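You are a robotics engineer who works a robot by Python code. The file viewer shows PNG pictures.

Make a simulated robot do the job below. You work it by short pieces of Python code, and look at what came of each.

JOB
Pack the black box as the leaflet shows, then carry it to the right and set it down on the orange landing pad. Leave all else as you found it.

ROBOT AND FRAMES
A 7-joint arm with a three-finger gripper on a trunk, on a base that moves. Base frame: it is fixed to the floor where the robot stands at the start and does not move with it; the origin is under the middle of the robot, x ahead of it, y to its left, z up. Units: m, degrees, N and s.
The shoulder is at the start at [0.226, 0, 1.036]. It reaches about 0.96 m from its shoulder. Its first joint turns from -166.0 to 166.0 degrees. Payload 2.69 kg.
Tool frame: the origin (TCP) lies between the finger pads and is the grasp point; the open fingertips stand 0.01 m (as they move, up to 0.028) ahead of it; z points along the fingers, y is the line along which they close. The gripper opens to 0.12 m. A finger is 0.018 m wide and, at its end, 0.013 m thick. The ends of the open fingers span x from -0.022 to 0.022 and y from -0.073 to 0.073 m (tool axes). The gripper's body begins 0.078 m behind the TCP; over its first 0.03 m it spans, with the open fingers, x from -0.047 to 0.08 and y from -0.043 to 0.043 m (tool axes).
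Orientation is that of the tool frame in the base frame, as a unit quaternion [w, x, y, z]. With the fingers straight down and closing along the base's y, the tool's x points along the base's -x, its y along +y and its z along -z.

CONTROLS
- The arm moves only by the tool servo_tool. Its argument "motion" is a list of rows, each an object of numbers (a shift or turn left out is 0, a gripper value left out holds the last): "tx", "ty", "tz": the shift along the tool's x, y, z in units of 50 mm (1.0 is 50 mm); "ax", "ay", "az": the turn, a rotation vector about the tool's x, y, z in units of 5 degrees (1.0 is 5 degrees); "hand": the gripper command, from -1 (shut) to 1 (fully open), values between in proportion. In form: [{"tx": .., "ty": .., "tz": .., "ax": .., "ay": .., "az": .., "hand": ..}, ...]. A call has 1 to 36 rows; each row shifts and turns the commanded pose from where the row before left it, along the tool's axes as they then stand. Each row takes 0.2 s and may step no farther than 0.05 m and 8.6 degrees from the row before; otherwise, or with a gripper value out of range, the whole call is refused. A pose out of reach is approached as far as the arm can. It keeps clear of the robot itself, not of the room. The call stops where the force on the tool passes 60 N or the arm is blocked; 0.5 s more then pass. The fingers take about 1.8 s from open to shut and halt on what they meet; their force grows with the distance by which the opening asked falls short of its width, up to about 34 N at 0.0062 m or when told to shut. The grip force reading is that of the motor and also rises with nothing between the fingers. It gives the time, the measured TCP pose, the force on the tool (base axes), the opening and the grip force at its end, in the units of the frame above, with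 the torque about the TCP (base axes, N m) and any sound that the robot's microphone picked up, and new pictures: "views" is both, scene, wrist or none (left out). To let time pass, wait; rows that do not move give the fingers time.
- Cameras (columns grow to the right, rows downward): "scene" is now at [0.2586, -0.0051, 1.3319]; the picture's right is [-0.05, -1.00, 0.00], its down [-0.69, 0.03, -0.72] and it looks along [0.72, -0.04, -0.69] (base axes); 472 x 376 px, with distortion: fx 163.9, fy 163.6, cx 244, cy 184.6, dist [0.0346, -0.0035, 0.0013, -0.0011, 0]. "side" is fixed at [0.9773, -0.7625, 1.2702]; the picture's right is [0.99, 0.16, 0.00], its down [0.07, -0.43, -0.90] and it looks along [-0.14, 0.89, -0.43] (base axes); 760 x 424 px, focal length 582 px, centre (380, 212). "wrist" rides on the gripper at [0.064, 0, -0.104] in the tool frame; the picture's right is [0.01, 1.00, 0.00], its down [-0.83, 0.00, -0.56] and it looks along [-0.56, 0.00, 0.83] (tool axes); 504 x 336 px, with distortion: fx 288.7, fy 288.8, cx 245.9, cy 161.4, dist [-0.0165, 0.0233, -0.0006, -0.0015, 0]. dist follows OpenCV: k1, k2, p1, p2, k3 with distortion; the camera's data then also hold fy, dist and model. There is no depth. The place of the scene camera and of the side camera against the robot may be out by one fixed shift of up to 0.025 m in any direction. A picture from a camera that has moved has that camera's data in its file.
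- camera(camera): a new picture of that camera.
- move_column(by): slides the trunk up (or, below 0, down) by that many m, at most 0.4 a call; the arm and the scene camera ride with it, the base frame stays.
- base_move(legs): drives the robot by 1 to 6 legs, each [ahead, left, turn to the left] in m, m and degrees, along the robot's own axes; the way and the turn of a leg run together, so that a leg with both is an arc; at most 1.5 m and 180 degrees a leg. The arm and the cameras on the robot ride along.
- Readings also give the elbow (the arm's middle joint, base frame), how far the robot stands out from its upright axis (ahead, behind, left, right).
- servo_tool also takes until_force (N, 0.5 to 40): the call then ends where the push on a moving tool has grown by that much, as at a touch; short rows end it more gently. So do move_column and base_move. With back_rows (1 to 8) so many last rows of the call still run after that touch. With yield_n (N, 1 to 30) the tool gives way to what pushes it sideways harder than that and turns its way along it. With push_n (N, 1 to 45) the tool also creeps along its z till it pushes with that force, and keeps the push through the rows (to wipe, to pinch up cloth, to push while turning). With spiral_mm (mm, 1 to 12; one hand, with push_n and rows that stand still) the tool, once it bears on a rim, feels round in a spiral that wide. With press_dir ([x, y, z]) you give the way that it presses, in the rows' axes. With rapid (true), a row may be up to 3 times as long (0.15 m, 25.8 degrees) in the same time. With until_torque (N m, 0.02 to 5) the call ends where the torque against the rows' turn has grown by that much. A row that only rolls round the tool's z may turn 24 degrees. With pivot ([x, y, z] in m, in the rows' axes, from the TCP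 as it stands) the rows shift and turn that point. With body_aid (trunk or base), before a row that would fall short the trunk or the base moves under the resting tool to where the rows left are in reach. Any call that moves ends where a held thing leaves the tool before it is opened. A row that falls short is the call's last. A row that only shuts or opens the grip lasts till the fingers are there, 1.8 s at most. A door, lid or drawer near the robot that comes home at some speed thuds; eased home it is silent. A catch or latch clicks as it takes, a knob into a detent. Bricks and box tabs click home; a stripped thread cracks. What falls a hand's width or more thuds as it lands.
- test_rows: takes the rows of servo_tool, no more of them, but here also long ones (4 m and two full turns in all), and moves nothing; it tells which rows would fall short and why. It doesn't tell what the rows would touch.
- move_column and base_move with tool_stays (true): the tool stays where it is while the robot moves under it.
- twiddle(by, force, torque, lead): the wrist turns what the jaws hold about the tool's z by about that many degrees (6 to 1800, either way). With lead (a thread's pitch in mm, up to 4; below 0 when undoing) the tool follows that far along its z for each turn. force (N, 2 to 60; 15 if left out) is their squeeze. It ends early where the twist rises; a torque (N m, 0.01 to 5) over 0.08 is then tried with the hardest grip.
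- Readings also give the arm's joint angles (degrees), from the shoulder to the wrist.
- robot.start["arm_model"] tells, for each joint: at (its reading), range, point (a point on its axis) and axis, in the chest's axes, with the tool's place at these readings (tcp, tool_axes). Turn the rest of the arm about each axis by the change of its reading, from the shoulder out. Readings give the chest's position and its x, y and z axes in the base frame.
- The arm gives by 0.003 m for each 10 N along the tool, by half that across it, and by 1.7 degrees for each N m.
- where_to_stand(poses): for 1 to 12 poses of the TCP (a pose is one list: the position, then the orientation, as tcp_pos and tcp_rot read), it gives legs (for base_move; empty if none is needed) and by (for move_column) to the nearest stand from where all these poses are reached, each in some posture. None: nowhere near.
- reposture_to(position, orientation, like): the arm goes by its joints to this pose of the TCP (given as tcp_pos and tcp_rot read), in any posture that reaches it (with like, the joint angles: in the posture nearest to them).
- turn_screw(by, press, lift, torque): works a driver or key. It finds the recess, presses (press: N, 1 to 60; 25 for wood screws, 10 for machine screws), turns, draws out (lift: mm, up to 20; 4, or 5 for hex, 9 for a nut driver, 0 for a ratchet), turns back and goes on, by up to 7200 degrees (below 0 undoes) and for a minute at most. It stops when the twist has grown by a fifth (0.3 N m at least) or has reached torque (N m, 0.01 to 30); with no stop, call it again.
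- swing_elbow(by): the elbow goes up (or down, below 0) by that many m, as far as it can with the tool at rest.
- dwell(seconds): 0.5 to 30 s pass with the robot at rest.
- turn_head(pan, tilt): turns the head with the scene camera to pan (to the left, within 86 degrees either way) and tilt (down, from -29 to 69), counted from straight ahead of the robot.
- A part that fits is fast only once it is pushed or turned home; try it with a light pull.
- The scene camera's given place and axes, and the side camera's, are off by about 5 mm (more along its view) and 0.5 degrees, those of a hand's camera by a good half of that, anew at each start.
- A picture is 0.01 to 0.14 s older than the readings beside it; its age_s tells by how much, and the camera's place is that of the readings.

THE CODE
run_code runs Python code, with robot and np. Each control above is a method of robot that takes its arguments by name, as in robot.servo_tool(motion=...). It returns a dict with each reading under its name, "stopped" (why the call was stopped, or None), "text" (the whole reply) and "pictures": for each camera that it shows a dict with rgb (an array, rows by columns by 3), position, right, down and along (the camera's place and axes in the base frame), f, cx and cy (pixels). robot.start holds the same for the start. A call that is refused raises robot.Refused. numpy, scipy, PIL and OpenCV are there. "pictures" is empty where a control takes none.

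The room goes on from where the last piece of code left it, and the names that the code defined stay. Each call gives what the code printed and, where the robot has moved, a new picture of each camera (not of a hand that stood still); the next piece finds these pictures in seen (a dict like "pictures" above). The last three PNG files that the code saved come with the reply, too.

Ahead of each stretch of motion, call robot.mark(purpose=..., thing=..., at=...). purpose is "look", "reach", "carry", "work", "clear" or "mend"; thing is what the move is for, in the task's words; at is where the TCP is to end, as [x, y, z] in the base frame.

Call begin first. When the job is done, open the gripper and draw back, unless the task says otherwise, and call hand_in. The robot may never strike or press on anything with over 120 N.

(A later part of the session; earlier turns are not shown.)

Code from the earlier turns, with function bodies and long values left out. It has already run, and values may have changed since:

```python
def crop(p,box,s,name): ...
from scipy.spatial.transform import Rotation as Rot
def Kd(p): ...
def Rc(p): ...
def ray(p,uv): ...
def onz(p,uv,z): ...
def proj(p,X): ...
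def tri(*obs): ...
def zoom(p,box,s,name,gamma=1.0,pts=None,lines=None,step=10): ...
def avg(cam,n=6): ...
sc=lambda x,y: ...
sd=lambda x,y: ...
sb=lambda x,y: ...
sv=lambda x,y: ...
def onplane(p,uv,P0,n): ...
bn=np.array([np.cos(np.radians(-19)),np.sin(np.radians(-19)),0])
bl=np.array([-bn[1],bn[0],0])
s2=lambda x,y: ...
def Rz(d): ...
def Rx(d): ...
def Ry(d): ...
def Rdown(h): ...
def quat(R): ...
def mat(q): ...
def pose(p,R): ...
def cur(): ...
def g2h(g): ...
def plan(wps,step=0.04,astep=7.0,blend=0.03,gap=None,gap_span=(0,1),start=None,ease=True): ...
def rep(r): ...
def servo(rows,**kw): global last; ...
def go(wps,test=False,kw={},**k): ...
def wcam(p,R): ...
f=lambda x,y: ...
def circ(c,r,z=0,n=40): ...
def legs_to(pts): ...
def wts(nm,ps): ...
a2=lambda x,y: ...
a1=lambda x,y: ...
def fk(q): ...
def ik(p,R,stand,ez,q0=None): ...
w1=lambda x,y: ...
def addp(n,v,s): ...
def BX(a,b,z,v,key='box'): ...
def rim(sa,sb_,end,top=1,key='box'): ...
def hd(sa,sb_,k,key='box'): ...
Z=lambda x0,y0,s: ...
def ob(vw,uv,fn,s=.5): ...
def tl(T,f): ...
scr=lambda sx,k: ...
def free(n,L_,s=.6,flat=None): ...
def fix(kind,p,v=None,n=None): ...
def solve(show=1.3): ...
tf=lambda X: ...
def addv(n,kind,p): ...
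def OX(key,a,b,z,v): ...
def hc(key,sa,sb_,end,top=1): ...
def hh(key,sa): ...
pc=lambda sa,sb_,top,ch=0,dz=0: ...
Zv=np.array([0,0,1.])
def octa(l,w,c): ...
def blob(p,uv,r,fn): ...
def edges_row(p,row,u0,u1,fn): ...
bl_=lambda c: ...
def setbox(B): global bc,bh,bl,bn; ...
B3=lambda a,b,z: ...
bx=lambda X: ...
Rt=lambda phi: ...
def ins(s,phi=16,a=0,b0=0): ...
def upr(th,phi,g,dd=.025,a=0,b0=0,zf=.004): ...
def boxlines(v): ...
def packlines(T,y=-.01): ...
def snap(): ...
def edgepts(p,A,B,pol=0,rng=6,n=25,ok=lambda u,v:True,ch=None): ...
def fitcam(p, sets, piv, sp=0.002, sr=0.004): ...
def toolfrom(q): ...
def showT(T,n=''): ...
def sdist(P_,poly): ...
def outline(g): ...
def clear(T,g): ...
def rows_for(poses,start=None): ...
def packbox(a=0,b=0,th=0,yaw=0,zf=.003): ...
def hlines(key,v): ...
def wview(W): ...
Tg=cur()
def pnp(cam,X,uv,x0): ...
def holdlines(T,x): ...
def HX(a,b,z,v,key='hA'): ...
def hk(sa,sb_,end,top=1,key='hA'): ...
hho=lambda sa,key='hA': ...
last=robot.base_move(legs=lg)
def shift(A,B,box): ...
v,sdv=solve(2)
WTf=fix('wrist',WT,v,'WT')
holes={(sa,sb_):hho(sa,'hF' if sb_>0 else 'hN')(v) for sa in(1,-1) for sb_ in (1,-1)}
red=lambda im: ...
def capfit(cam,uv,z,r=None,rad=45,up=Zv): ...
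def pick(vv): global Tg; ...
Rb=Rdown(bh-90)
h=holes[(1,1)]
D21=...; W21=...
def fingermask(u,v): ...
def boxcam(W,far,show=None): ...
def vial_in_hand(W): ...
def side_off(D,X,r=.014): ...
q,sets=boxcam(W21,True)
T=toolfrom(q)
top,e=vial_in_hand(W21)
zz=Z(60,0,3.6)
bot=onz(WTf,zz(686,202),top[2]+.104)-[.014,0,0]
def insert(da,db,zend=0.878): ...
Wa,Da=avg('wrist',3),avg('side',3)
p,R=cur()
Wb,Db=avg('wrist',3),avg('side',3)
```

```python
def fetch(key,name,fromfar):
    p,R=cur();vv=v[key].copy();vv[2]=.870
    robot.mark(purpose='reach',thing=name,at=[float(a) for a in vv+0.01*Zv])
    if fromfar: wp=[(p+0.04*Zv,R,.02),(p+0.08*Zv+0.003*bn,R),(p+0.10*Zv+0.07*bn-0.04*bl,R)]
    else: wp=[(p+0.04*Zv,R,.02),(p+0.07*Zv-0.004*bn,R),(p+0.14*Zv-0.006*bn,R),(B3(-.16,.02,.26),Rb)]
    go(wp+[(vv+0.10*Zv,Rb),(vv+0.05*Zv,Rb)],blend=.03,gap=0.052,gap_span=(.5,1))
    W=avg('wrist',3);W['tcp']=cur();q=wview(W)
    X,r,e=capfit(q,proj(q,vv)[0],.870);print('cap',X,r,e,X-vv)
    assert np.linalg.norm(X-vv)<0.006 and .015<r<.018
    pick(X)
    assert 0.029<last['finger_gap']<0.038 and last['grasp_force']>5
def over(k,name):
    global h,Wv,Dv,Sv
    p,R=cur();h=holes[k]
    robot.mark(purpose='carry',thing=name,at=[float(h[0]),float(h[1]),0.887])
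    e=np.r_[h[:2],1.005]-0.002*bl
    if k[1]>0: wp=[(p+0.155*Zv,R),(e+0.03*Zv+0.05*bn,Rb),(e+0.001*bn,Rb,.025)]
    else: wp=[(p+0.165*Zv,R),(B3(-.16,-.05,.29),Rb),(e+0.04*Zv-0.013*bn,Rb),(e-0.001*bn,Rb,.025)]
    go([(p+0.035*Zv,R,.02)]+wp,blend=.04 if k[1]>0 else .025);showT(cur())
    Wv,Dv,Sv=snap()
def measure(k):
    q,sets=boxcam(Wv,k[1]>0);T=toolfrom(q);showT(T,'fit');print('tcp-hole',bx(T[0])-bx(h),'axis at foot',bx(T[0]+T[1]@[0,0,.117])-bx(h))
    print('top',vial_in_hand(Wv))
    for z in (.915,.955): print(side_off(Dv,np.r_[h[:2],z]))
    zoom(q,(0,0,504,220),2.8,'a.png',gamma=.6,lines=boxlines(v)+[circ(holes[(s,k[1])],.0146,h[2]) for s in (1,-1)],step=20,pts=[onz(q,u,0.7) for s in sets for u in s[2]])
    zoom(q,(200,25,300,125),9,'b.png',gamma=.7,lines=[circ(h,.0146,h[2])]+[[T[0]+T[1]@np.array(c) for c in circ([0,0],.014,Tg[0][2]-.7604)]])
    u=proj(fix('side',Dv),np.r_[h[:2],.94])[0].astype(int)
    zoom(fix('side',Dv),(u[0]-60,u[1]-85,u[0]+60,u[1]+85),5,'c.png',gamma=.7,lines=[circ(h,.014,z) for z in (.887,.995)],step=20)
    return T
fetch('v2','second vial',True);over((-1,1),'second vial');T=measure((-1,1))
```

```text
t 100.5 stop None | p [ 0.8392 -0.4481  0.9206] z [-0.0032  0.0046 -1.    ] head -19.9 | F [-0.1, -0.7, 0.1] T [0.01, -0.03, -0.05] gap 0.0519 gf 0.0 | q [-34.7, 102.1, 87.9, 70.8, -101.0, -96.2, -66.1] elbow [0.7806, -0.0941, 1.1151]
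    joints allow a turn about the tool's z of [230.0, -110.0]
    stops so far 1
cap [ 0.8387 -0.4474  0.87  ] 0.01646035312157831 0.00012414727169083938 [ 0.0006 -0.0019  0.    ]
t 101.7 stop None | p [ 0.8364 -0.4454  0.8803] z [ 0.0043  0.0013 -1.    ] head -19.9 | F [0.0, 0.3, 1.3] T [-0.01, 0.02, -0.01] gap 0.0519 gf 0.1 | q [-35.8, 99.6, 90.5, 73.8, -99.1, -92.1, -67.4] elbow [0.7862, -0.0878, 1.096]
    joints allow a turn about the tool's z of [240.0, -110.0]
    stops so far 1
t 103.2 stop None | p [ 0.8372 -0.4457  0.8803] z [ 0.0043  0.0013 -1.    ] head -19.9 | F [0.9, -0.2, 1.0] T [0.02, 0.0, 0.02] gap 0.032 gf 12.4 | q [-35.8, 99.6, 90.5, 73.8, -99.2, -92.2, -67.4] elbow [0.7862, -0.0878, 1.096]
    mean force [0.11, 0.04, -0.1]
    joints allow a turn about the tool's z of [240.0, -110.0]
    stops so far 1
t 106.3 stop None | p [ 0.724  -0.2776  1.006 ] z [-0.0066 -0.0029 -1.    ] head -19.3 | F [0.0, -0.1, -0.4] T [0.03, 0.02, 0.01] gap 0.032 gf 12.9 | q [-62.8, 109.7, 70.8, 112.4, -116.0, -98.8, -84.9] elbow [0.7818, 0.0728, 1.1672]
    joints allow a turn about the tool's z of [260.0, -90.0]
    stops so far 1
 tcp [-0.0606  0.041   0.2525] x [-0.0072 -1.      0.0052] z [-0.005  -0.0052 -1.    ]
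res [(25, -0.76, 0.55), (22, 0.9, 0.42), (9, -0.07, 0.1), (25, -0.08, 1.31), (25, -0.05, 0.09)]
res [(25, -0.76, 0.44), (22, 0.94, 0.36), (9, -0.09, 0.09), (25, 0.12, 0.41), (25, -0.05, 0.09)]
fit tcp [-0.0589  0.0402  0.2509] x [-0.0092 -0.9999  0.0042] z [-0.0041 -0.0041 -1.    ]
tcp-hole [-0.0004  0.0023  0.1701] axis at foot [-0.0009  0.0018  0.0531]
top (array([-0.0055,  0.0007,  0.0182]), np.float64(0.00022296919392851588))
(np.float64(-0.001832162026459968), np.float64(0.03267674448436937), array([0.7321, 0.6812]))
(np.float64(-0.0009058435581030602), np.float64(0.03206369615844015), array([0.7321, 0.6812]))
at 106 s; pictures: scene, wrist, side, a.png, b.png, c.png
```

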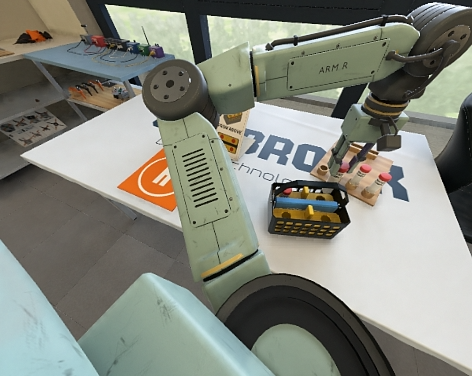

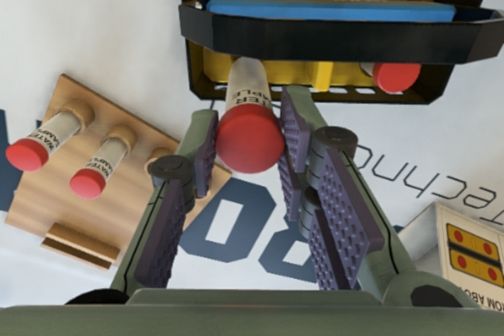

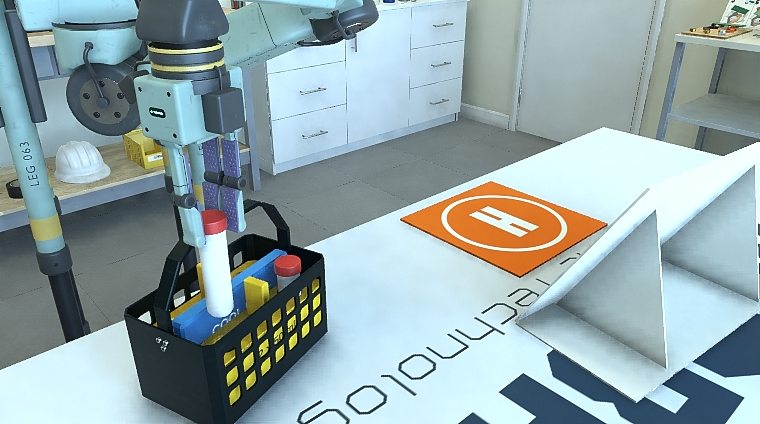

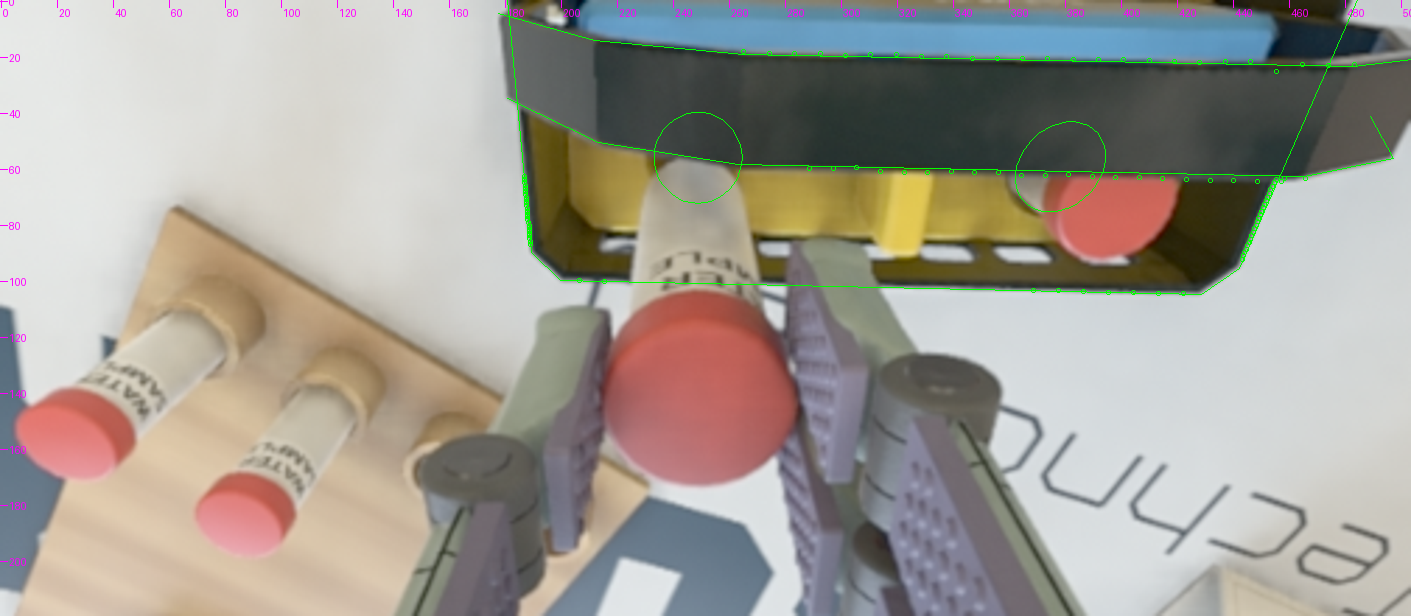

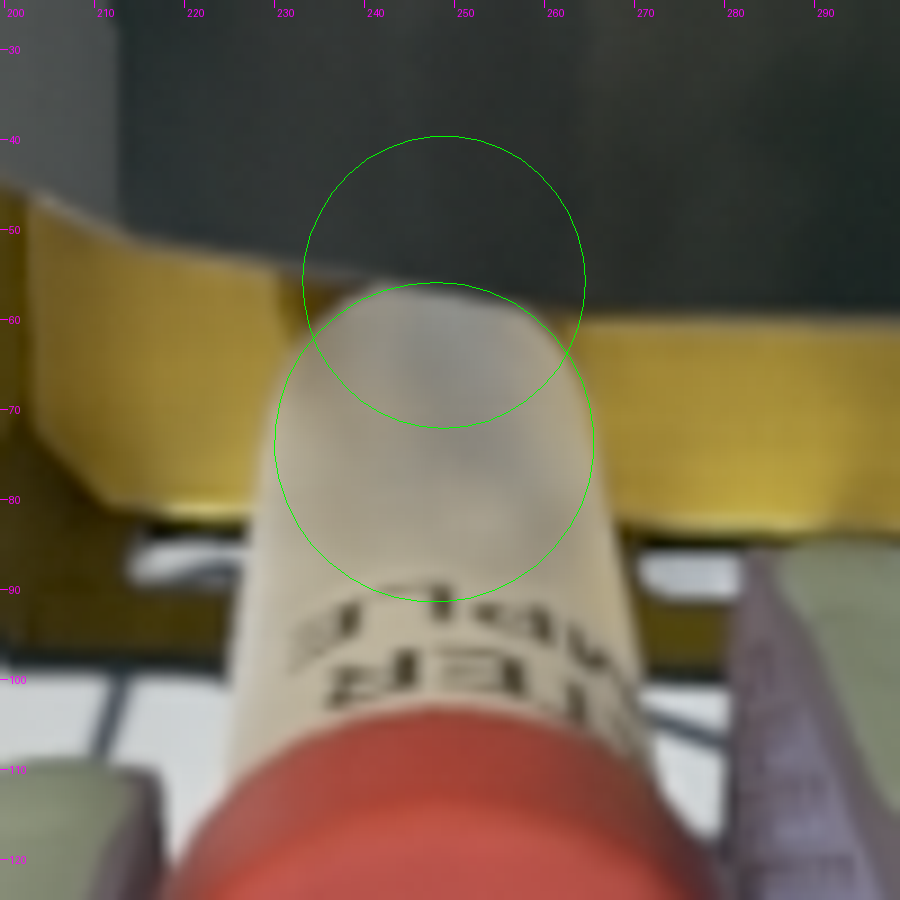

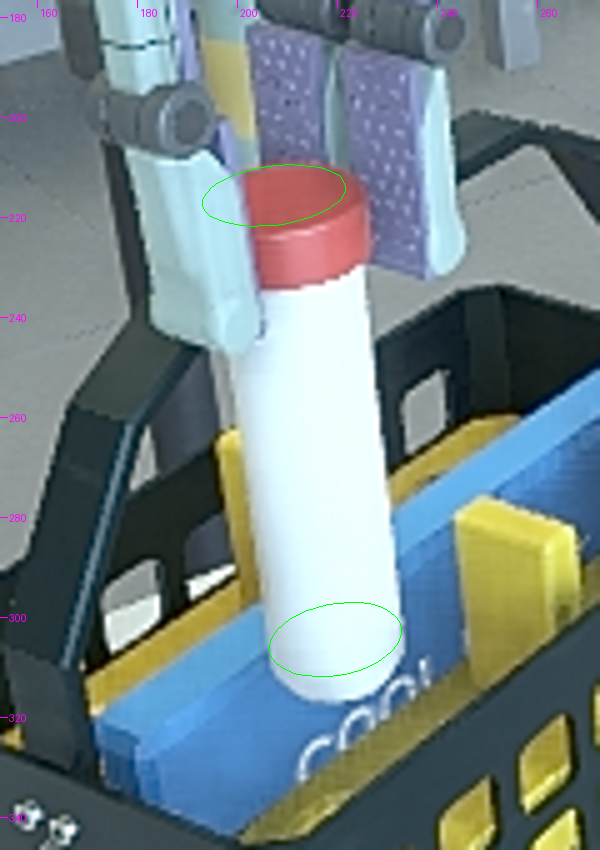

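```python
def release(name):
    p,R=cur();dz=p[2]-Tg[0][2];print('height over pick',dz)
    assert last['stopped'] and dz<0.0115
    robot.mark(purpose='clear',thing=name,at=[float(a) for a in p+0.08*Zv])
    servo([{'hand':g2h(0.048)}])
insert(0.0,-.0015,zend=.881);release('second vial')
```

```text
t 107.5 stop None | p [ 0.7217 -0.2746  0.9607] z [-0.0046 -0.0033 -1.    ] head -19.5 | F [1.1, -0.1, -0.4] T [-0.01, 0.01, 0.01] gap 0.032 gf 12.7 | q [-63.4, 107.0, 74.9, 116.5, -112.2, -95.0, -86.1] elbow [0.7826, 0.0754, 1.1507]
    joints allow a turn about the tool's z of [260.0, -90.0]
    stops so far 1
t 111.8 stop stopped in row 15: the force on the tool changed by as much as was asked; the commanded pose now lies on the row's line, as far along as the tool got | p [ 0.7202 -0.2746  0.891 ] z [-0.0049 -0.0052 -1.    ] head -19.3 | F [0.3, 1.6, -1.0] T [-0.02, 0.04, 0.0] gap 0.032 gf 12.8 | q [-63.1, 102.1, 82.7, 120.6, -104.3, -89.8, -88.0] elbow [0.797, 0.0777, 1.1179]
    joints allow a turn about the tool's z of [260.0, -90.0]
    stops so far 1
    stopped in row 15 the force on the tool changed by as much as was asked; the commanded pose now lies on the row's line, as far along as the tool got
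 tcp [-0.059   0.0364  0.1375] x [-0.0072 -1.      0.0029] z [-0.0066 -0.0029 -1.    ]
height over pick 0.010700000000000043
t 112.9 stop None | p [ 0.7202 -0.2747  0.8909] z [-0.0049 -0.0052 -1.    ] head -19.3 | F [-0.3, -1.2, -0.3] T [-0.02, 0.03, -0.02] gap 0.0483 gf 0.1 | q [-63.1, 102.1, 82.7, 120.6, -104.3, -89.8, -88.0] elbow [0.797, 0.0777, 1.1179]
    mean force [0.09, -0.03, -0.07]
    joints allow a turn about the tool's z of [260.0, -90.0]
    stops so far 1
at 113 s; pictures: scene, wrist, side
```

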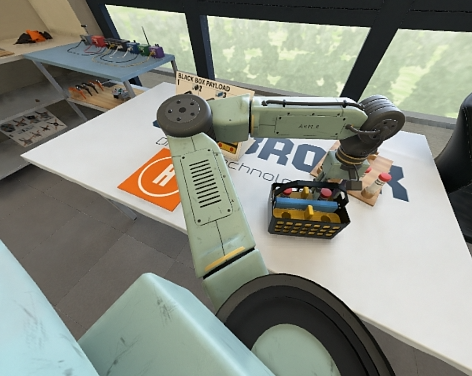

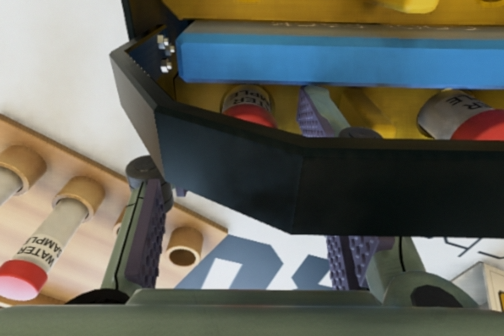

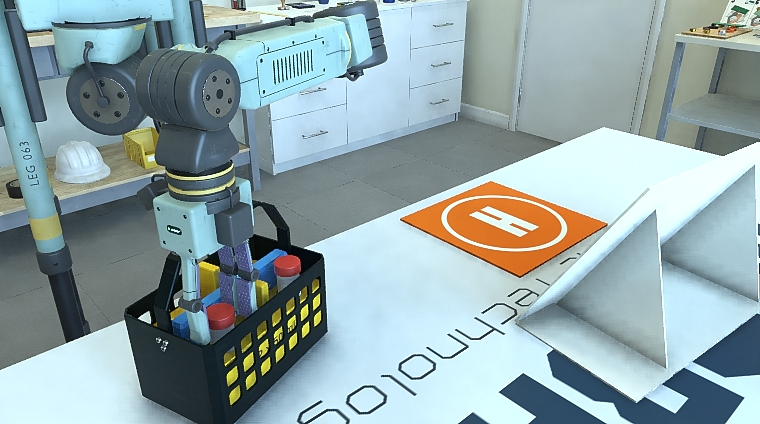

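```python
e=np.r_[holes[(1,-1)][:2],1.005]
r=robot.test_rows(motion=plan([(v['v3']+0.17*Zv,Rb),(B3(-.16,-.05,.29),Rb),(e+0.04*Zv-0.013*bn,Rb),(e-0.12*Zv,Rb)],step=.06));print(r['text'])
assert 'every row' in r['text']
fetch('v3','third vial',True);over((1,-1),'third vial');T=measure((1,-1))
```

```text
every row is in reach
t 115.9 stop None | p [ 0.7892 -0.4832  0.9166] z [ 0.0046  0.0033 -1.    ] head -19.8 | F [-0.3, -0.8, 0.2] T [0.01, 0.0, -0.02] gap 0.0519 gf 0.0 | q [-29.3, 102.9, 89.6, 71.8, -101.8, -94.5, -72.1] elbow [0.7649, -0.1256, 1.116]
    joints allow a turn about the tool's z of [240.0, -100.0]
    stops so far 1
cap [ 0.7879 -0.482   0.87  ] 0.01661820357936511 8.402674878109637e-05 [-0.0001 -0.0003  0.    ]
t 117.0 stop None | p [ 0.7878 -0.4809  0.8807] z [-0.0043 -0.0013 -1.    ] head -20.1 | F [0.0, 0.2, -0.5] T [-0.02, -0.01, 0.02] gap 0.0519 gf 0.1 | q [-30.3, 99.6, 90.5, 74.1, -99.6, -92.1, -73.0] elbow [0.7721, -0.1196, 1.0972]
    joints allow a turn about the tool's z of [240.0, -100.0]
    stops so far 1
t 118.3 stop None | p [ 0.7878 -0.4811  0.8806] z [-0.0043 -0.0013 -1.    ] head -20.1 | F [-0.7, 0.3, -0.5] T [0.0, -0.02, 0.0] gap 0.0316 gf 12.4 | q [-30.3, 99.6, 90.5, 74.1, -99.6, -92.1, -73.1] elbow [0.7721, -0.1196, 1.0972]
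    mean force [-0.04, 0.04, -0.2]
    joints allow a turn about the tool's z of [240.0, -100.0]
    stops so far 1
t 122.7 stop None | p [ 0.688  -0.1378  1.0072] z [-0.0016  0.0023 -1.    ] head -19.6 | F [0.2, 0.2, -0.9] T [-0.01, -0.04, -0.01] gap 0.0316 gf 12.3 | q [-85.7, 105.6, 58.0, 131.9, -123.6, -101.7, -83.8] elbow [0.7423, 0.2086, 1.1521]
    joints allow a turn about the tool's z of [260.0, -30.0]
    stops so far 1
 tcp [ 0.0588 -0.0402  0.2537] x [-0.0029 -1.      0.0023] z [ 0.0016 -0.0023 -1.    ]
res [(25, -0.98, 2.04), (13, 0.24, 0.08), (25, -0.29, 0.07), (3, 0.45, 0.03)]
res [(25, -0.02, 0.33), (13, 0.05, 0.08), (25, -0.03, 0.06), (3, 0.04, 0.03)]
fit tcp [ 0.0598 -0.0413  0.2537] x [-0.0035 -1.      0.0026] z [ 0.0019 -0.0026 -1.    ]
tcp-hole [-0.0004 -0.005   0.1743] axis at foot [-0.0001 -0.0053  0.0573]
top (array([-0.007 ,  0.0008,  0.0198]), np.float64(0.00021687016646384645))
(np.float64(-0.0039163019916359666), np.float64(0.028349708219666387), array([0.6953, 0.7187]))
(np.float64(-0.004030337097543906), np.float64(0.02821781631093994), array([0.6953, 0.7187]))
at 123 s; pictures: scene, wrist, side, a.png, b.png, c.png
```

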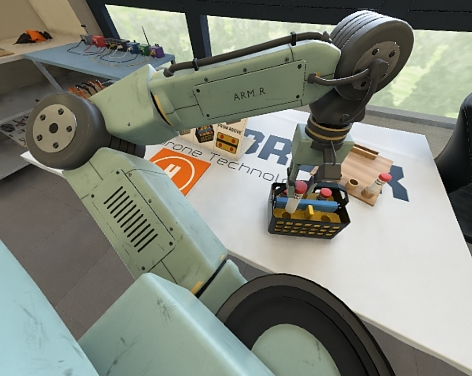

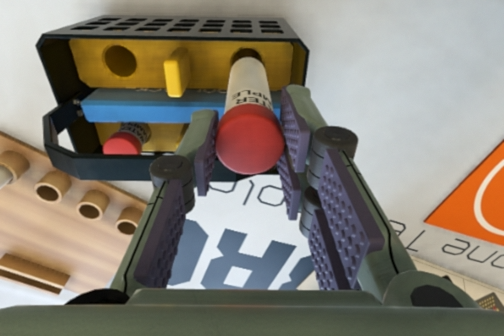

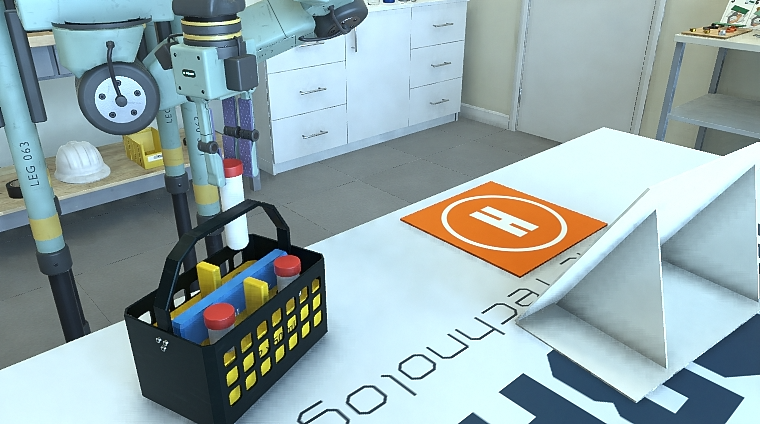

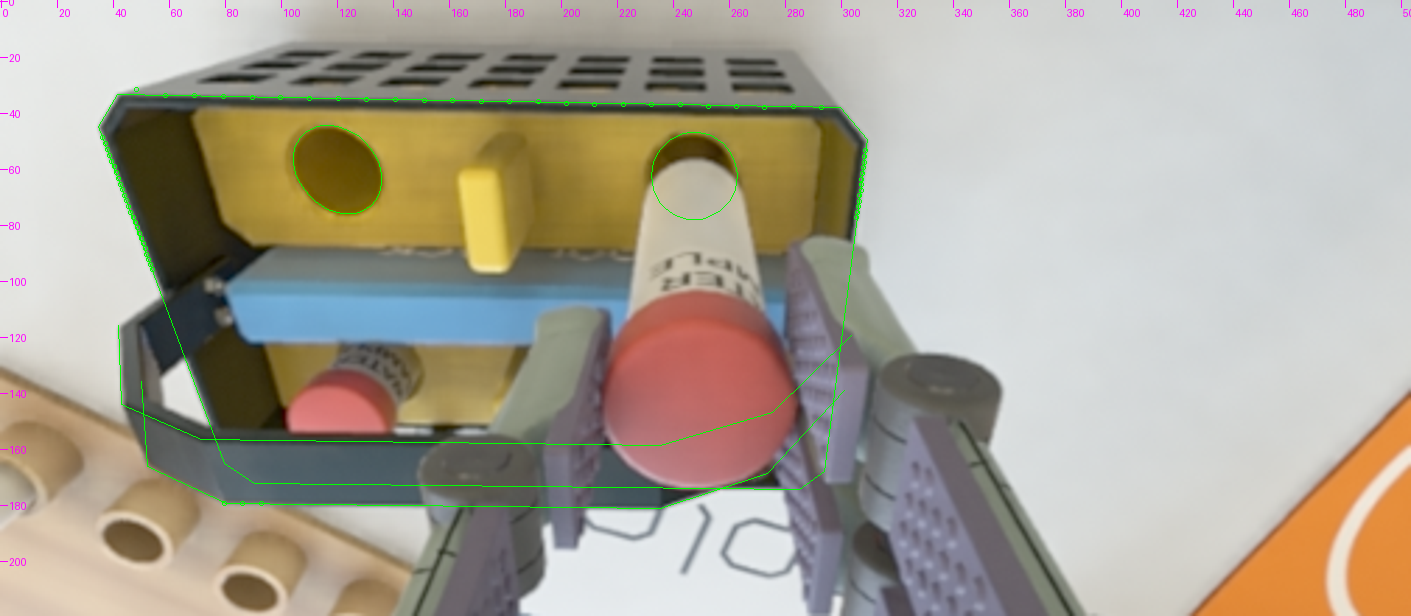

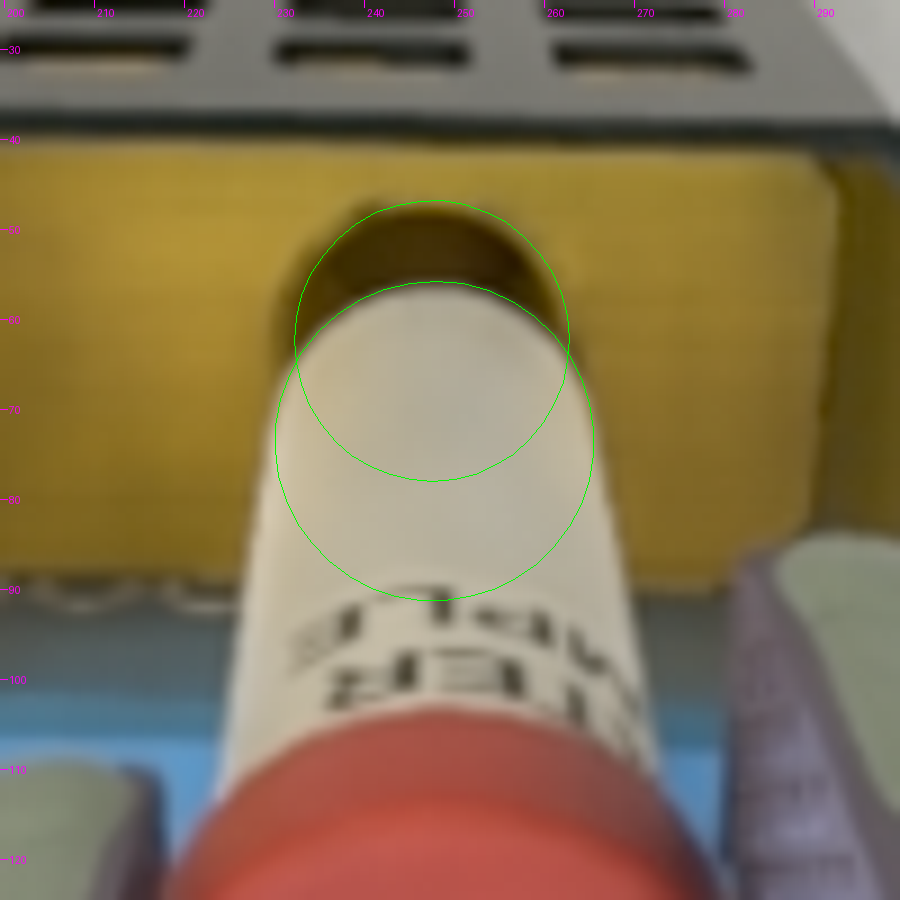

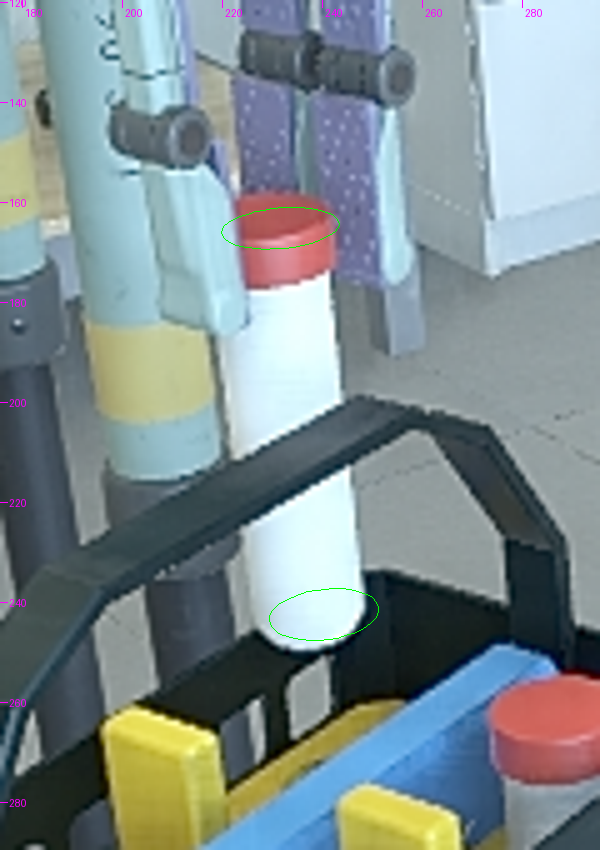

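```python
insert(0.0,.0046,zend=.881);release('third vial')
```

```text
t 123.9 stop None | p [ 0.6916 -0.1398  0.9606] z [-0.0016  0.0023 -1.    ] head -19.6 | F [0.4, -0.1, -0.2] T [0.02, -0.03, -0.01] gap 0.0316 gf 12.6 | q [-85.6, 102.1, 64.4, 135.7, -117.1, -98.5, -84.4] elbow [0.7459, 0.2103, 1.1287]
    joints allow a turn about the tool's z of [260.0, -50.0]
    stops so far 1
t 128.1 stop stopped in row 14: the force on the tool changed by as much as was asked; the commanded pose now lies on the row's line, as far along as the tool got | p [ 0.6913 -0.1422  0.8919] z [-0.0016  0.0023 -1.    ] head -19.6 | F [0.0, -0.1, -0.8] T [-0.02, 0.0, -0.02] gap 0.0316 gf 12.2 | q [-85.8, 97.9, 75.1, 140.3, -106.6, -93.4, -85.6] elbow [0.7513, 0.2123, 1.0949]
    joints allow a turn about the tool's z of [260.0, -90.0]
    stops so far 1
    stopped in row 14 the force on the tool changed by as much as was asked; the commanded pose now lies on the row's line, as far along as the tool got
 tcp [ 0.0558 -0.0356  0.1384] x [-0.0029 -1.      0.0023] z [ 0.0016 -0.0023 -1.    ]
height over pick 0.011299999999999977
t 128.9 stop None | p [ 0.6914 -0.1423  0.8919] z [-0.0016  0.0023 -1.    ] head -19.6 | F [-0.7, 0.7, -0.9] T [-0.01, 0.0, 0.0] gap 0.0482 gf 0.1 | q [-85.8, 97.9, 75.1, 140.3, -106.6, -93.3, -85.6] elbow [0.7543, 0.2129, 1.0964]
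    mean force [-0.36, 0.02, -0.03]
    joints allow a turn about the tool's z of [260.0, -90.0]
    stops so far 1
at 129 s; pictures: scene, wrist, side
```

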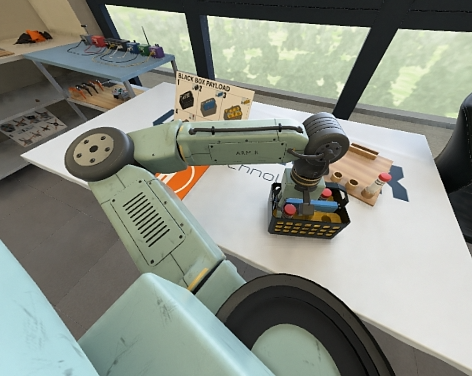

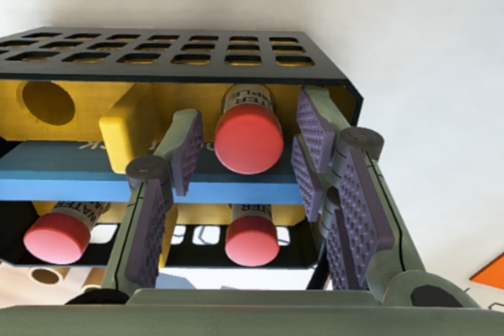

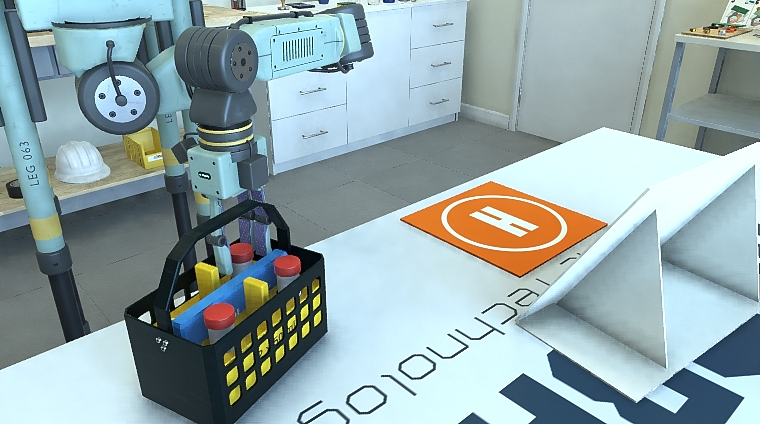

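```python
fetch('v4','fourth vial',False);over((-1,-1),'fourth vial');T=measure((-1,-1))
```

```text
t 132.9 stop None | p [ 0.7383 -0.5166  0.9201] z [ 0.002  -0.0003 -1.    ] head -19.6 | F [0.3, 0.4, 0.2] T [0.0, 0.04, -0.01] gap 0.052 gf 0.1 | q [-23.4, 104.0, 90.8, 70.9, -103.3, -93.7, -77.4] elbow [0.748, -0.1579, 1.1236]
    joints allow a turn about the tool's z of [250.0, -100.0]
    stops so far 1
cap [ 0.7361 -0.518   0.87  ] 0.016469828050985538 9.632635719938282e-05 [-0.0022 -0.0006  0.    ]
t 134.1 stop None | p [ 0.7379 -0.5185  0.8817] z [ 0.0036 -0.0027 -1.    ] head -19.6 | F [-0.1, 0.3, -0.1] T [-0.01, -0.01, -0.01] gap 0.052 gf 0.1 | q [-23.5, 100.6, 92.0, 72.5, -100.5, -91.1, -78.4] elbow [0.7513, -0.1573, 1.1025]
    joints allow a turn about the tool's z of [250.0, -100.0]
    stops so far 1
t 135.1 stop None | p [ 0.7379 -0.5186  0.8816] z [ 0.0036 -0.0027 -1.    ] head -19.6 | F [-0.6, 0.0, -0.9] T [0.03, -0.01, 0.0] gap 0.0323 gf 11.6 | q [-23.5, 100.6, 92.0, 72.5, -100.5, -91.1, -78.4] elbow [0.7513, -0.1573, 1.1025]
    mean force [-0.17, 0.05, -0.16]
    joints allow a turn about the tool's z of [250.0, -100.0]
    stops so far 1
t 139.0 stop None | p [ 0.648  -0.2536  1.0037] z [-0.0036  0.0027 -1.    ] head -20.1 | F [-0.2, 0.2, 0.1] T [0.02, 0.04, -0.03] gap 0.0323 gf 12.0 | q [-61.5, 106.8, 64.2, 123.7, -119.0, -100.8, -97.9] elbow [0.7902, 0.0712, 1.1569]
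    joints allow a turn about the tool's z of [270.0, -70.0]
    stops so far 1
 tcp [-0.0637 -0.0387  0.2502] x [ 0.007  -1.      0.0043] z [ 0.0013 -0.0043 -1.    ]
res [(25, -0.85, 1.87), (25, 0.36, 0.05), (25, -0.21, 0.13), (4, 0.67, 0.63)]
res [(25, -0.12, 0.11), (25, 0.17, 0.04), (25, -0.08, 0.12), (4, 0.14, 0.26)]
fit tcp [-0.0625 -0.039   0.2508] x [ 0.0058 -1.      0.0037] z [ 0.0024 -0.0037 -1.    ]
tcp-hole [-0.0015 -0.0024  0.1715] axis at foot [-0.0012 -0.0028  0.0545]
top (array([-0.0065,  0.0009,  0.0222]), np.float64(0.0002976376972608036))
(np.float64(0.000593369197577449), np.float64(0.03645186134203934), array([0.7881, 0.6155]))
(np.float64(-0.0036839520928251), np.float64(0.028068476105933785), array([0.7881, 0.6155]))
at 139 s; pictures: scene, wrist, side, a.png, b.png, c.png
```

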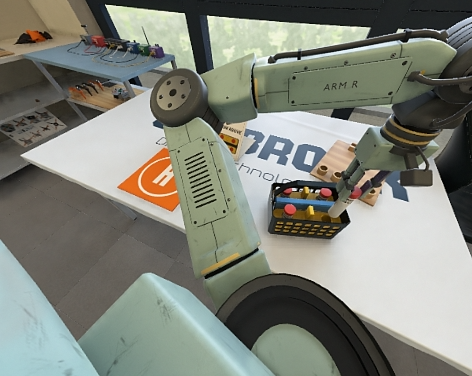

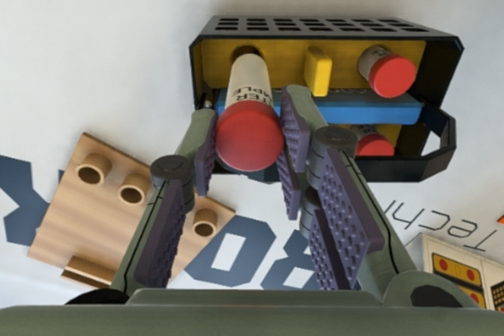

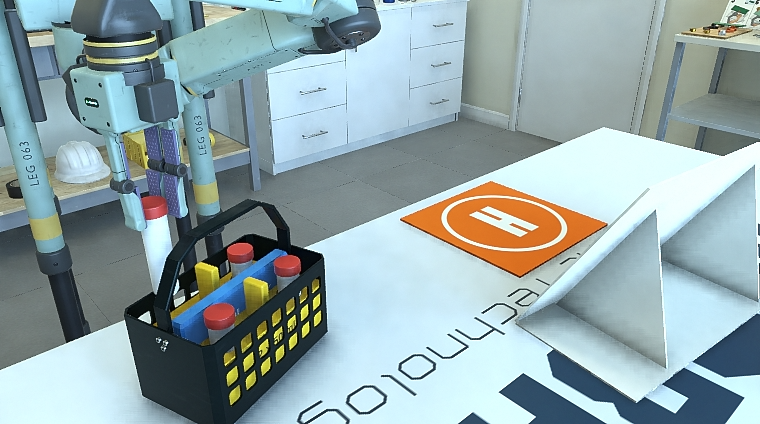

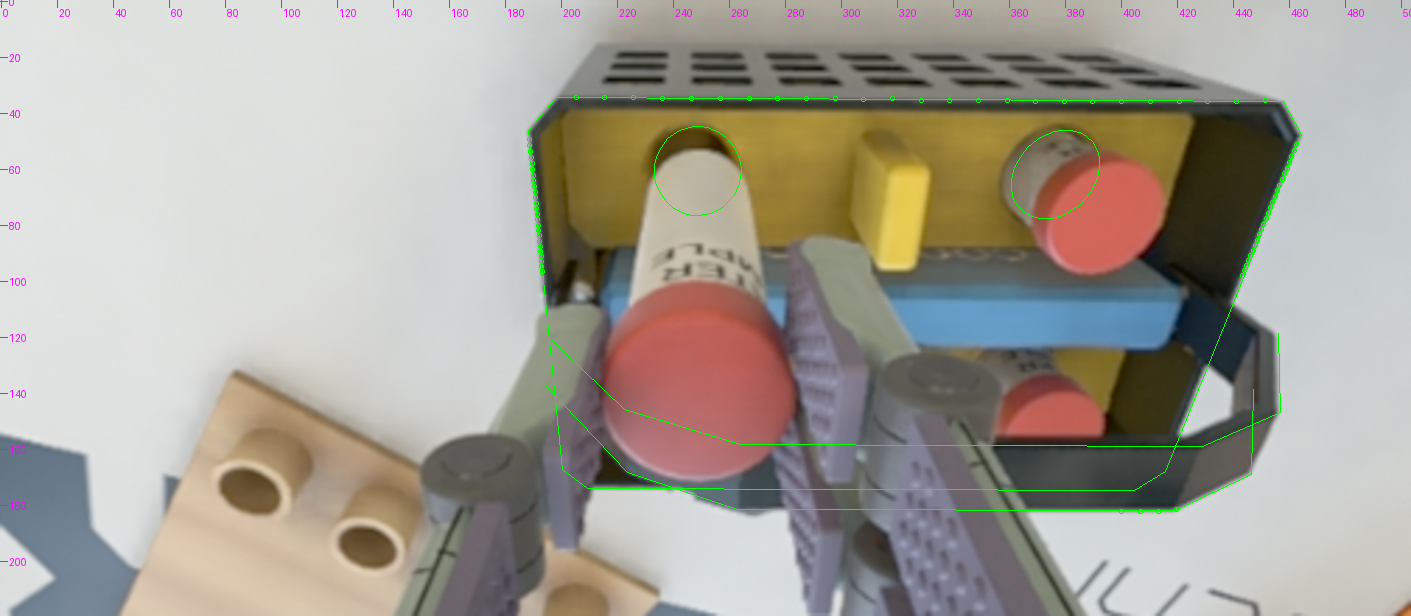

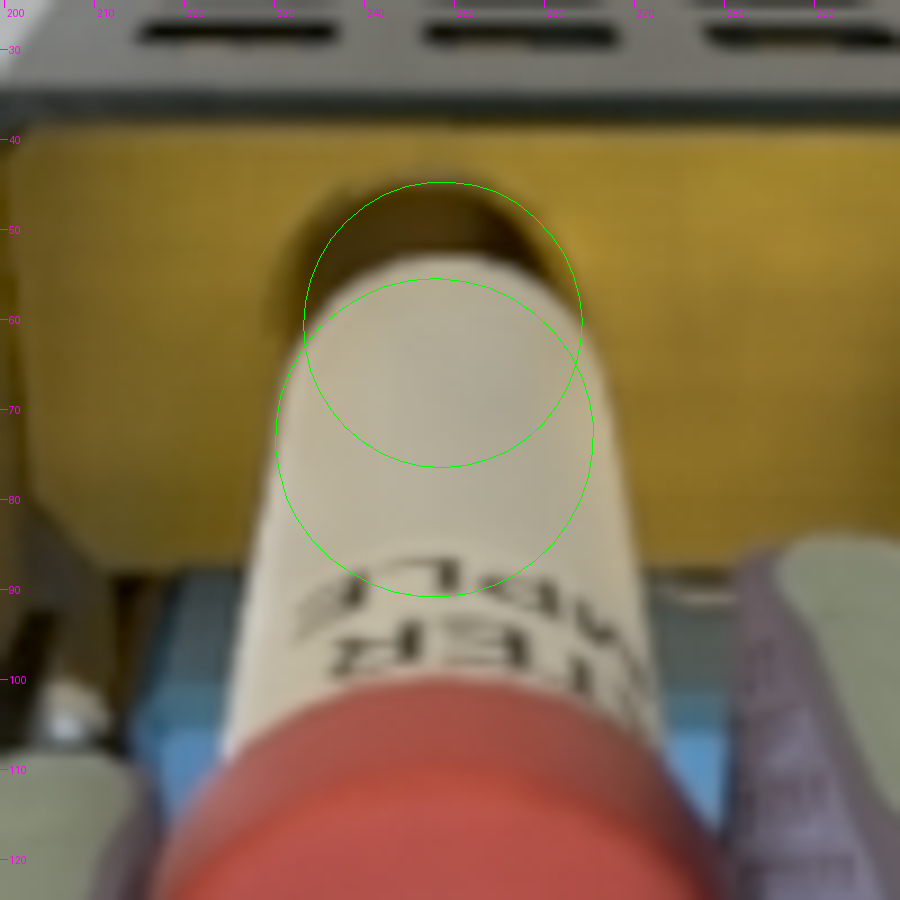

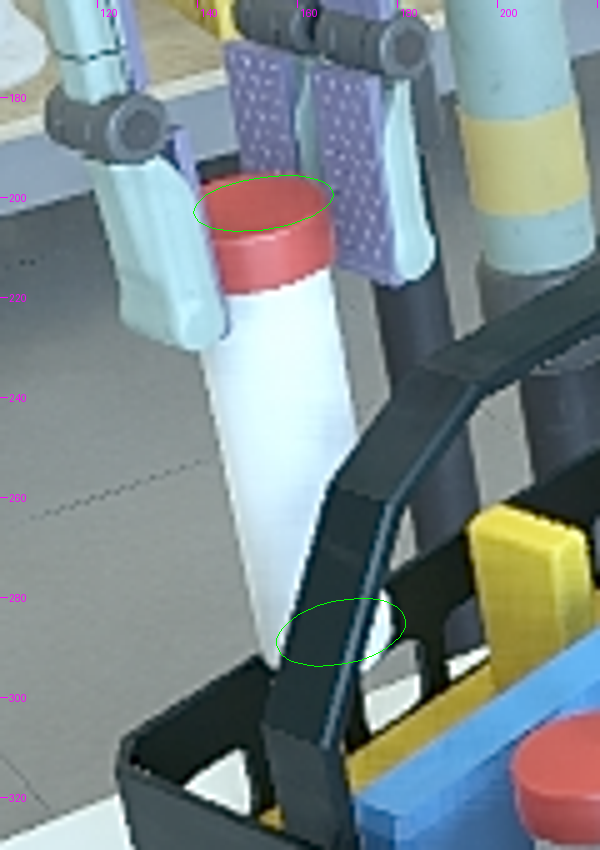

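```python
p,R=cur();R2=Rot.from_rotvec(-bl*np.radians(0.7)).as_matrix()@R;print(R2[:,2]@bn)
d=-.0012*bl+.003*bn;q=p+d;q[2]=0.963
go([(p+d-0.015*Zv,R2),(q,R2)],step=.02,blend=.005);showT(cur())
zs=list(np.arange(0.959,0.945,-.004))+[.937,.927,.917,.907,.899]+list(np.arange(.896,.882,-.003))
servo(rows_for([(np.r_[q[:2],z],R2) for z in zs],start=(q,R2)),until_force=3.0);showT(cur())
p,R=cur();dz=p[2]-Tg[0][2];print(dz)
if last['stopped'] and dz<0.013:
    robot.mark(purpose='clear',thing='fourth vial',at=[float(a) for a in p+0.08*Zv])
    servo([{'hand':g2h(0.048)}])
W30,D30,S30=snap()
zoom(fix('side',D30),(110,190,350,424),4.2,'a.png',gamma=.6,lines=boxlines(v)[:1]+[circ(hh_,.0165,.8795) for hh_ in holes.values()],step=20)
```

```text
0.007939806055796016
t 140.2 stop None | p [ 0.6532 -0.2545  0.9643] z [ 0.0063  0.0009 -1.    ] head -19.9 | F [-0.3, 0.7, -0.9] T [-0.01, 0.03, 0.0] gap 0.0323 gf 11.9 | q [-62.1, 104.6, 69.0, 127.0, -114.1, -97.5, -98.2] elbow [0.7922, 0.0715, 1.1409]
    joints allow a turn about the tool's z of [270.0, -80.0]
    stops so far 1
 tcp [-0.0628 -0.0335  0.2108] x [ 0.003  -1.     -0.0056] z [ 0.003   0.0056 -1.    ]
t 144.5 stop stopped in row 14: the force on the tool changed by as much as was asked; the commanded pose now lies on the row's line, as far along as the tool got | p [ 0.6522 -0.2561  0.8918] z [ 0.0063  0.0009 -1.    ] head -19.9 | F [0.1, 0.0, -0.4] T [-0.02, 0.0, 0.0] gap 0.0323 gf 11.6 | q [-62.0, 99.9, 78.6, 131.4, -104.7, -92.0, -99.6] elbow [0.8019, 0.0724, 1.1067]
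    joints allow a turn about the tool's z of [270.0, -80.0]
    stops so far 1
    stopped in row 14 the force on the tool changed by as much as was asked; the commanded pose now lies on the row's line, as far along as the tool got
 tcp [-0.0646 -0.0339  0.1383] x [ 0.003  -1.     -0.0056] z [ 0.003   0.0056 -1.    ]
0.010199999999999987
t 145.2 stop None | p [ 0.6523 -0.2561  0.8918] z [ 0.0063  0.0009 -1.    ] head -19.9 | F [-1.2, 0.6, 1.0] T [0.01, 0.0, 0.01] gap 0.0484 gf 0.1 | q [-62.0, 99.9, 78.7, 131.4, -104.7, -92.0, -99.6] elbow [0.8019, 0.0724, 1.1067]
    mean force [-0.17, -0.08, -0.09]
    joints allow a turn about the tool's z of [270.0, -80.0]
    stops so far 1
at 145 s; pictures: scene, wrist, side, a.png
```

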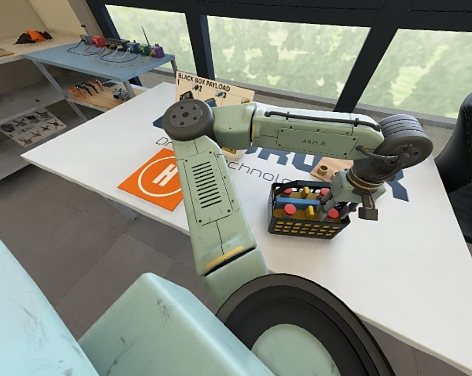

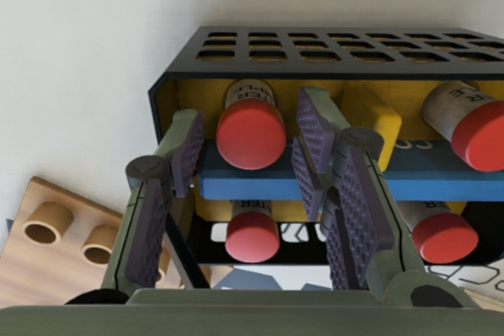

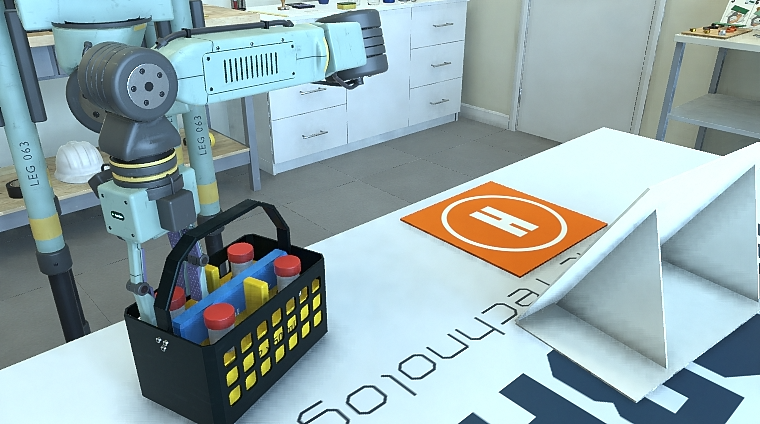

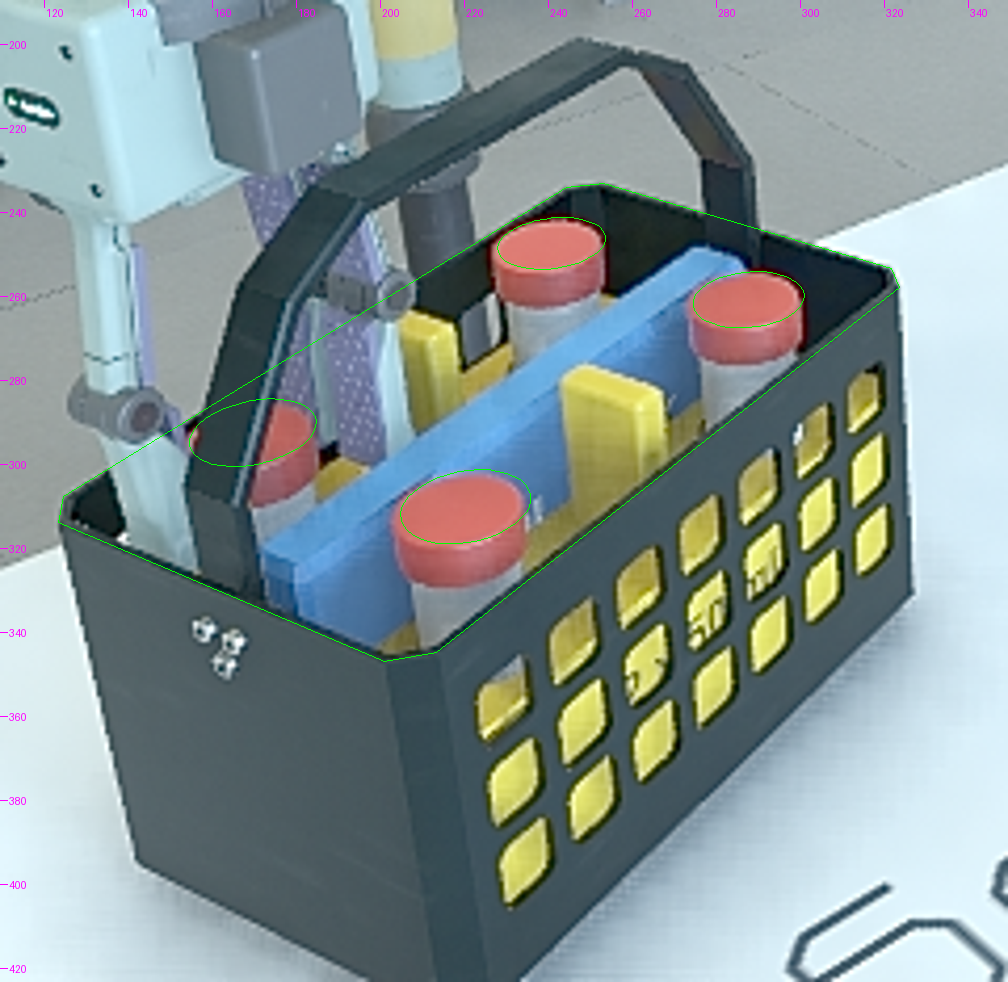

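```python
PADC=np.array([v['pad%d'%i][:2] for i in (1,2,3,4)]);padc=PADC.mean(0);d=PADC[1]-PADC[0]+PADC[2]-PADC[3];padh=np.degrees(np.arctan2(d[1],d[0]));print(padc,padh)
p,R=cur();Rh=Rdown(bh-180);ph=B3(0,0,.2085)
wp=[(p+0.04*Zv-0.001*bn,R,.02),(p+0.07*Zv-0.005*bn,R),(p+0.13*Zv-0.006*bn,R),(ph+0.06*Zv,Rh),(ph+0.035*Zv,Rh,.025)]
r=robot.test_rows(motion=plan([w[:2] for w in wp]+[(ph,Rh),(ph+.05*Zv,Rh),(np.r_[padc,1.015],Rdown(padh-180)),(np.r_[padc,.96],None),(np.r_[padc,1.04],None)],step=.07,astep=15));print(r['text'])
assert 'every row' in r['text']
robot.mark(purpose='reach',thing='black box handle',at=[float(a) for a in ph])
go(wp,blend=.02,astep=8);showT(cur())
W31,D31,S31=snap()
zoom(wview(W31),(0,0,504,300),2.6,'a.png',gamma=.6,lines=boxlines(v),step=20)
```

```text
[1.052  0.2545] 51.17947483921486
every row is in reach
t 149.4 stop None | p [ 0.7059 -0.2059  0.9956] z [-0.001  -0.0056 -1.    ] head -109.7 | F [-0.5, -0.1, 0.1] T [0.03, 0.02, 0.02] gap 0.0484 gf 0.1 | q [-73.1, 104.3, 64.3, 124.6, -116.7, -101.6, 3.0] elbow [0.7745, 0.1408, 1.1412]
    joints allow a turn about the tool's z of [170.0, -50.0]
    stops so far 1
 tcp [ 0.0008 -0.0003  0.2421] x [ 1.     -0.0009 -0.0056] z [-0.0056  0.001  -1.    ]
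at 149 s; pictures: scene, wrist, side, a.png
```

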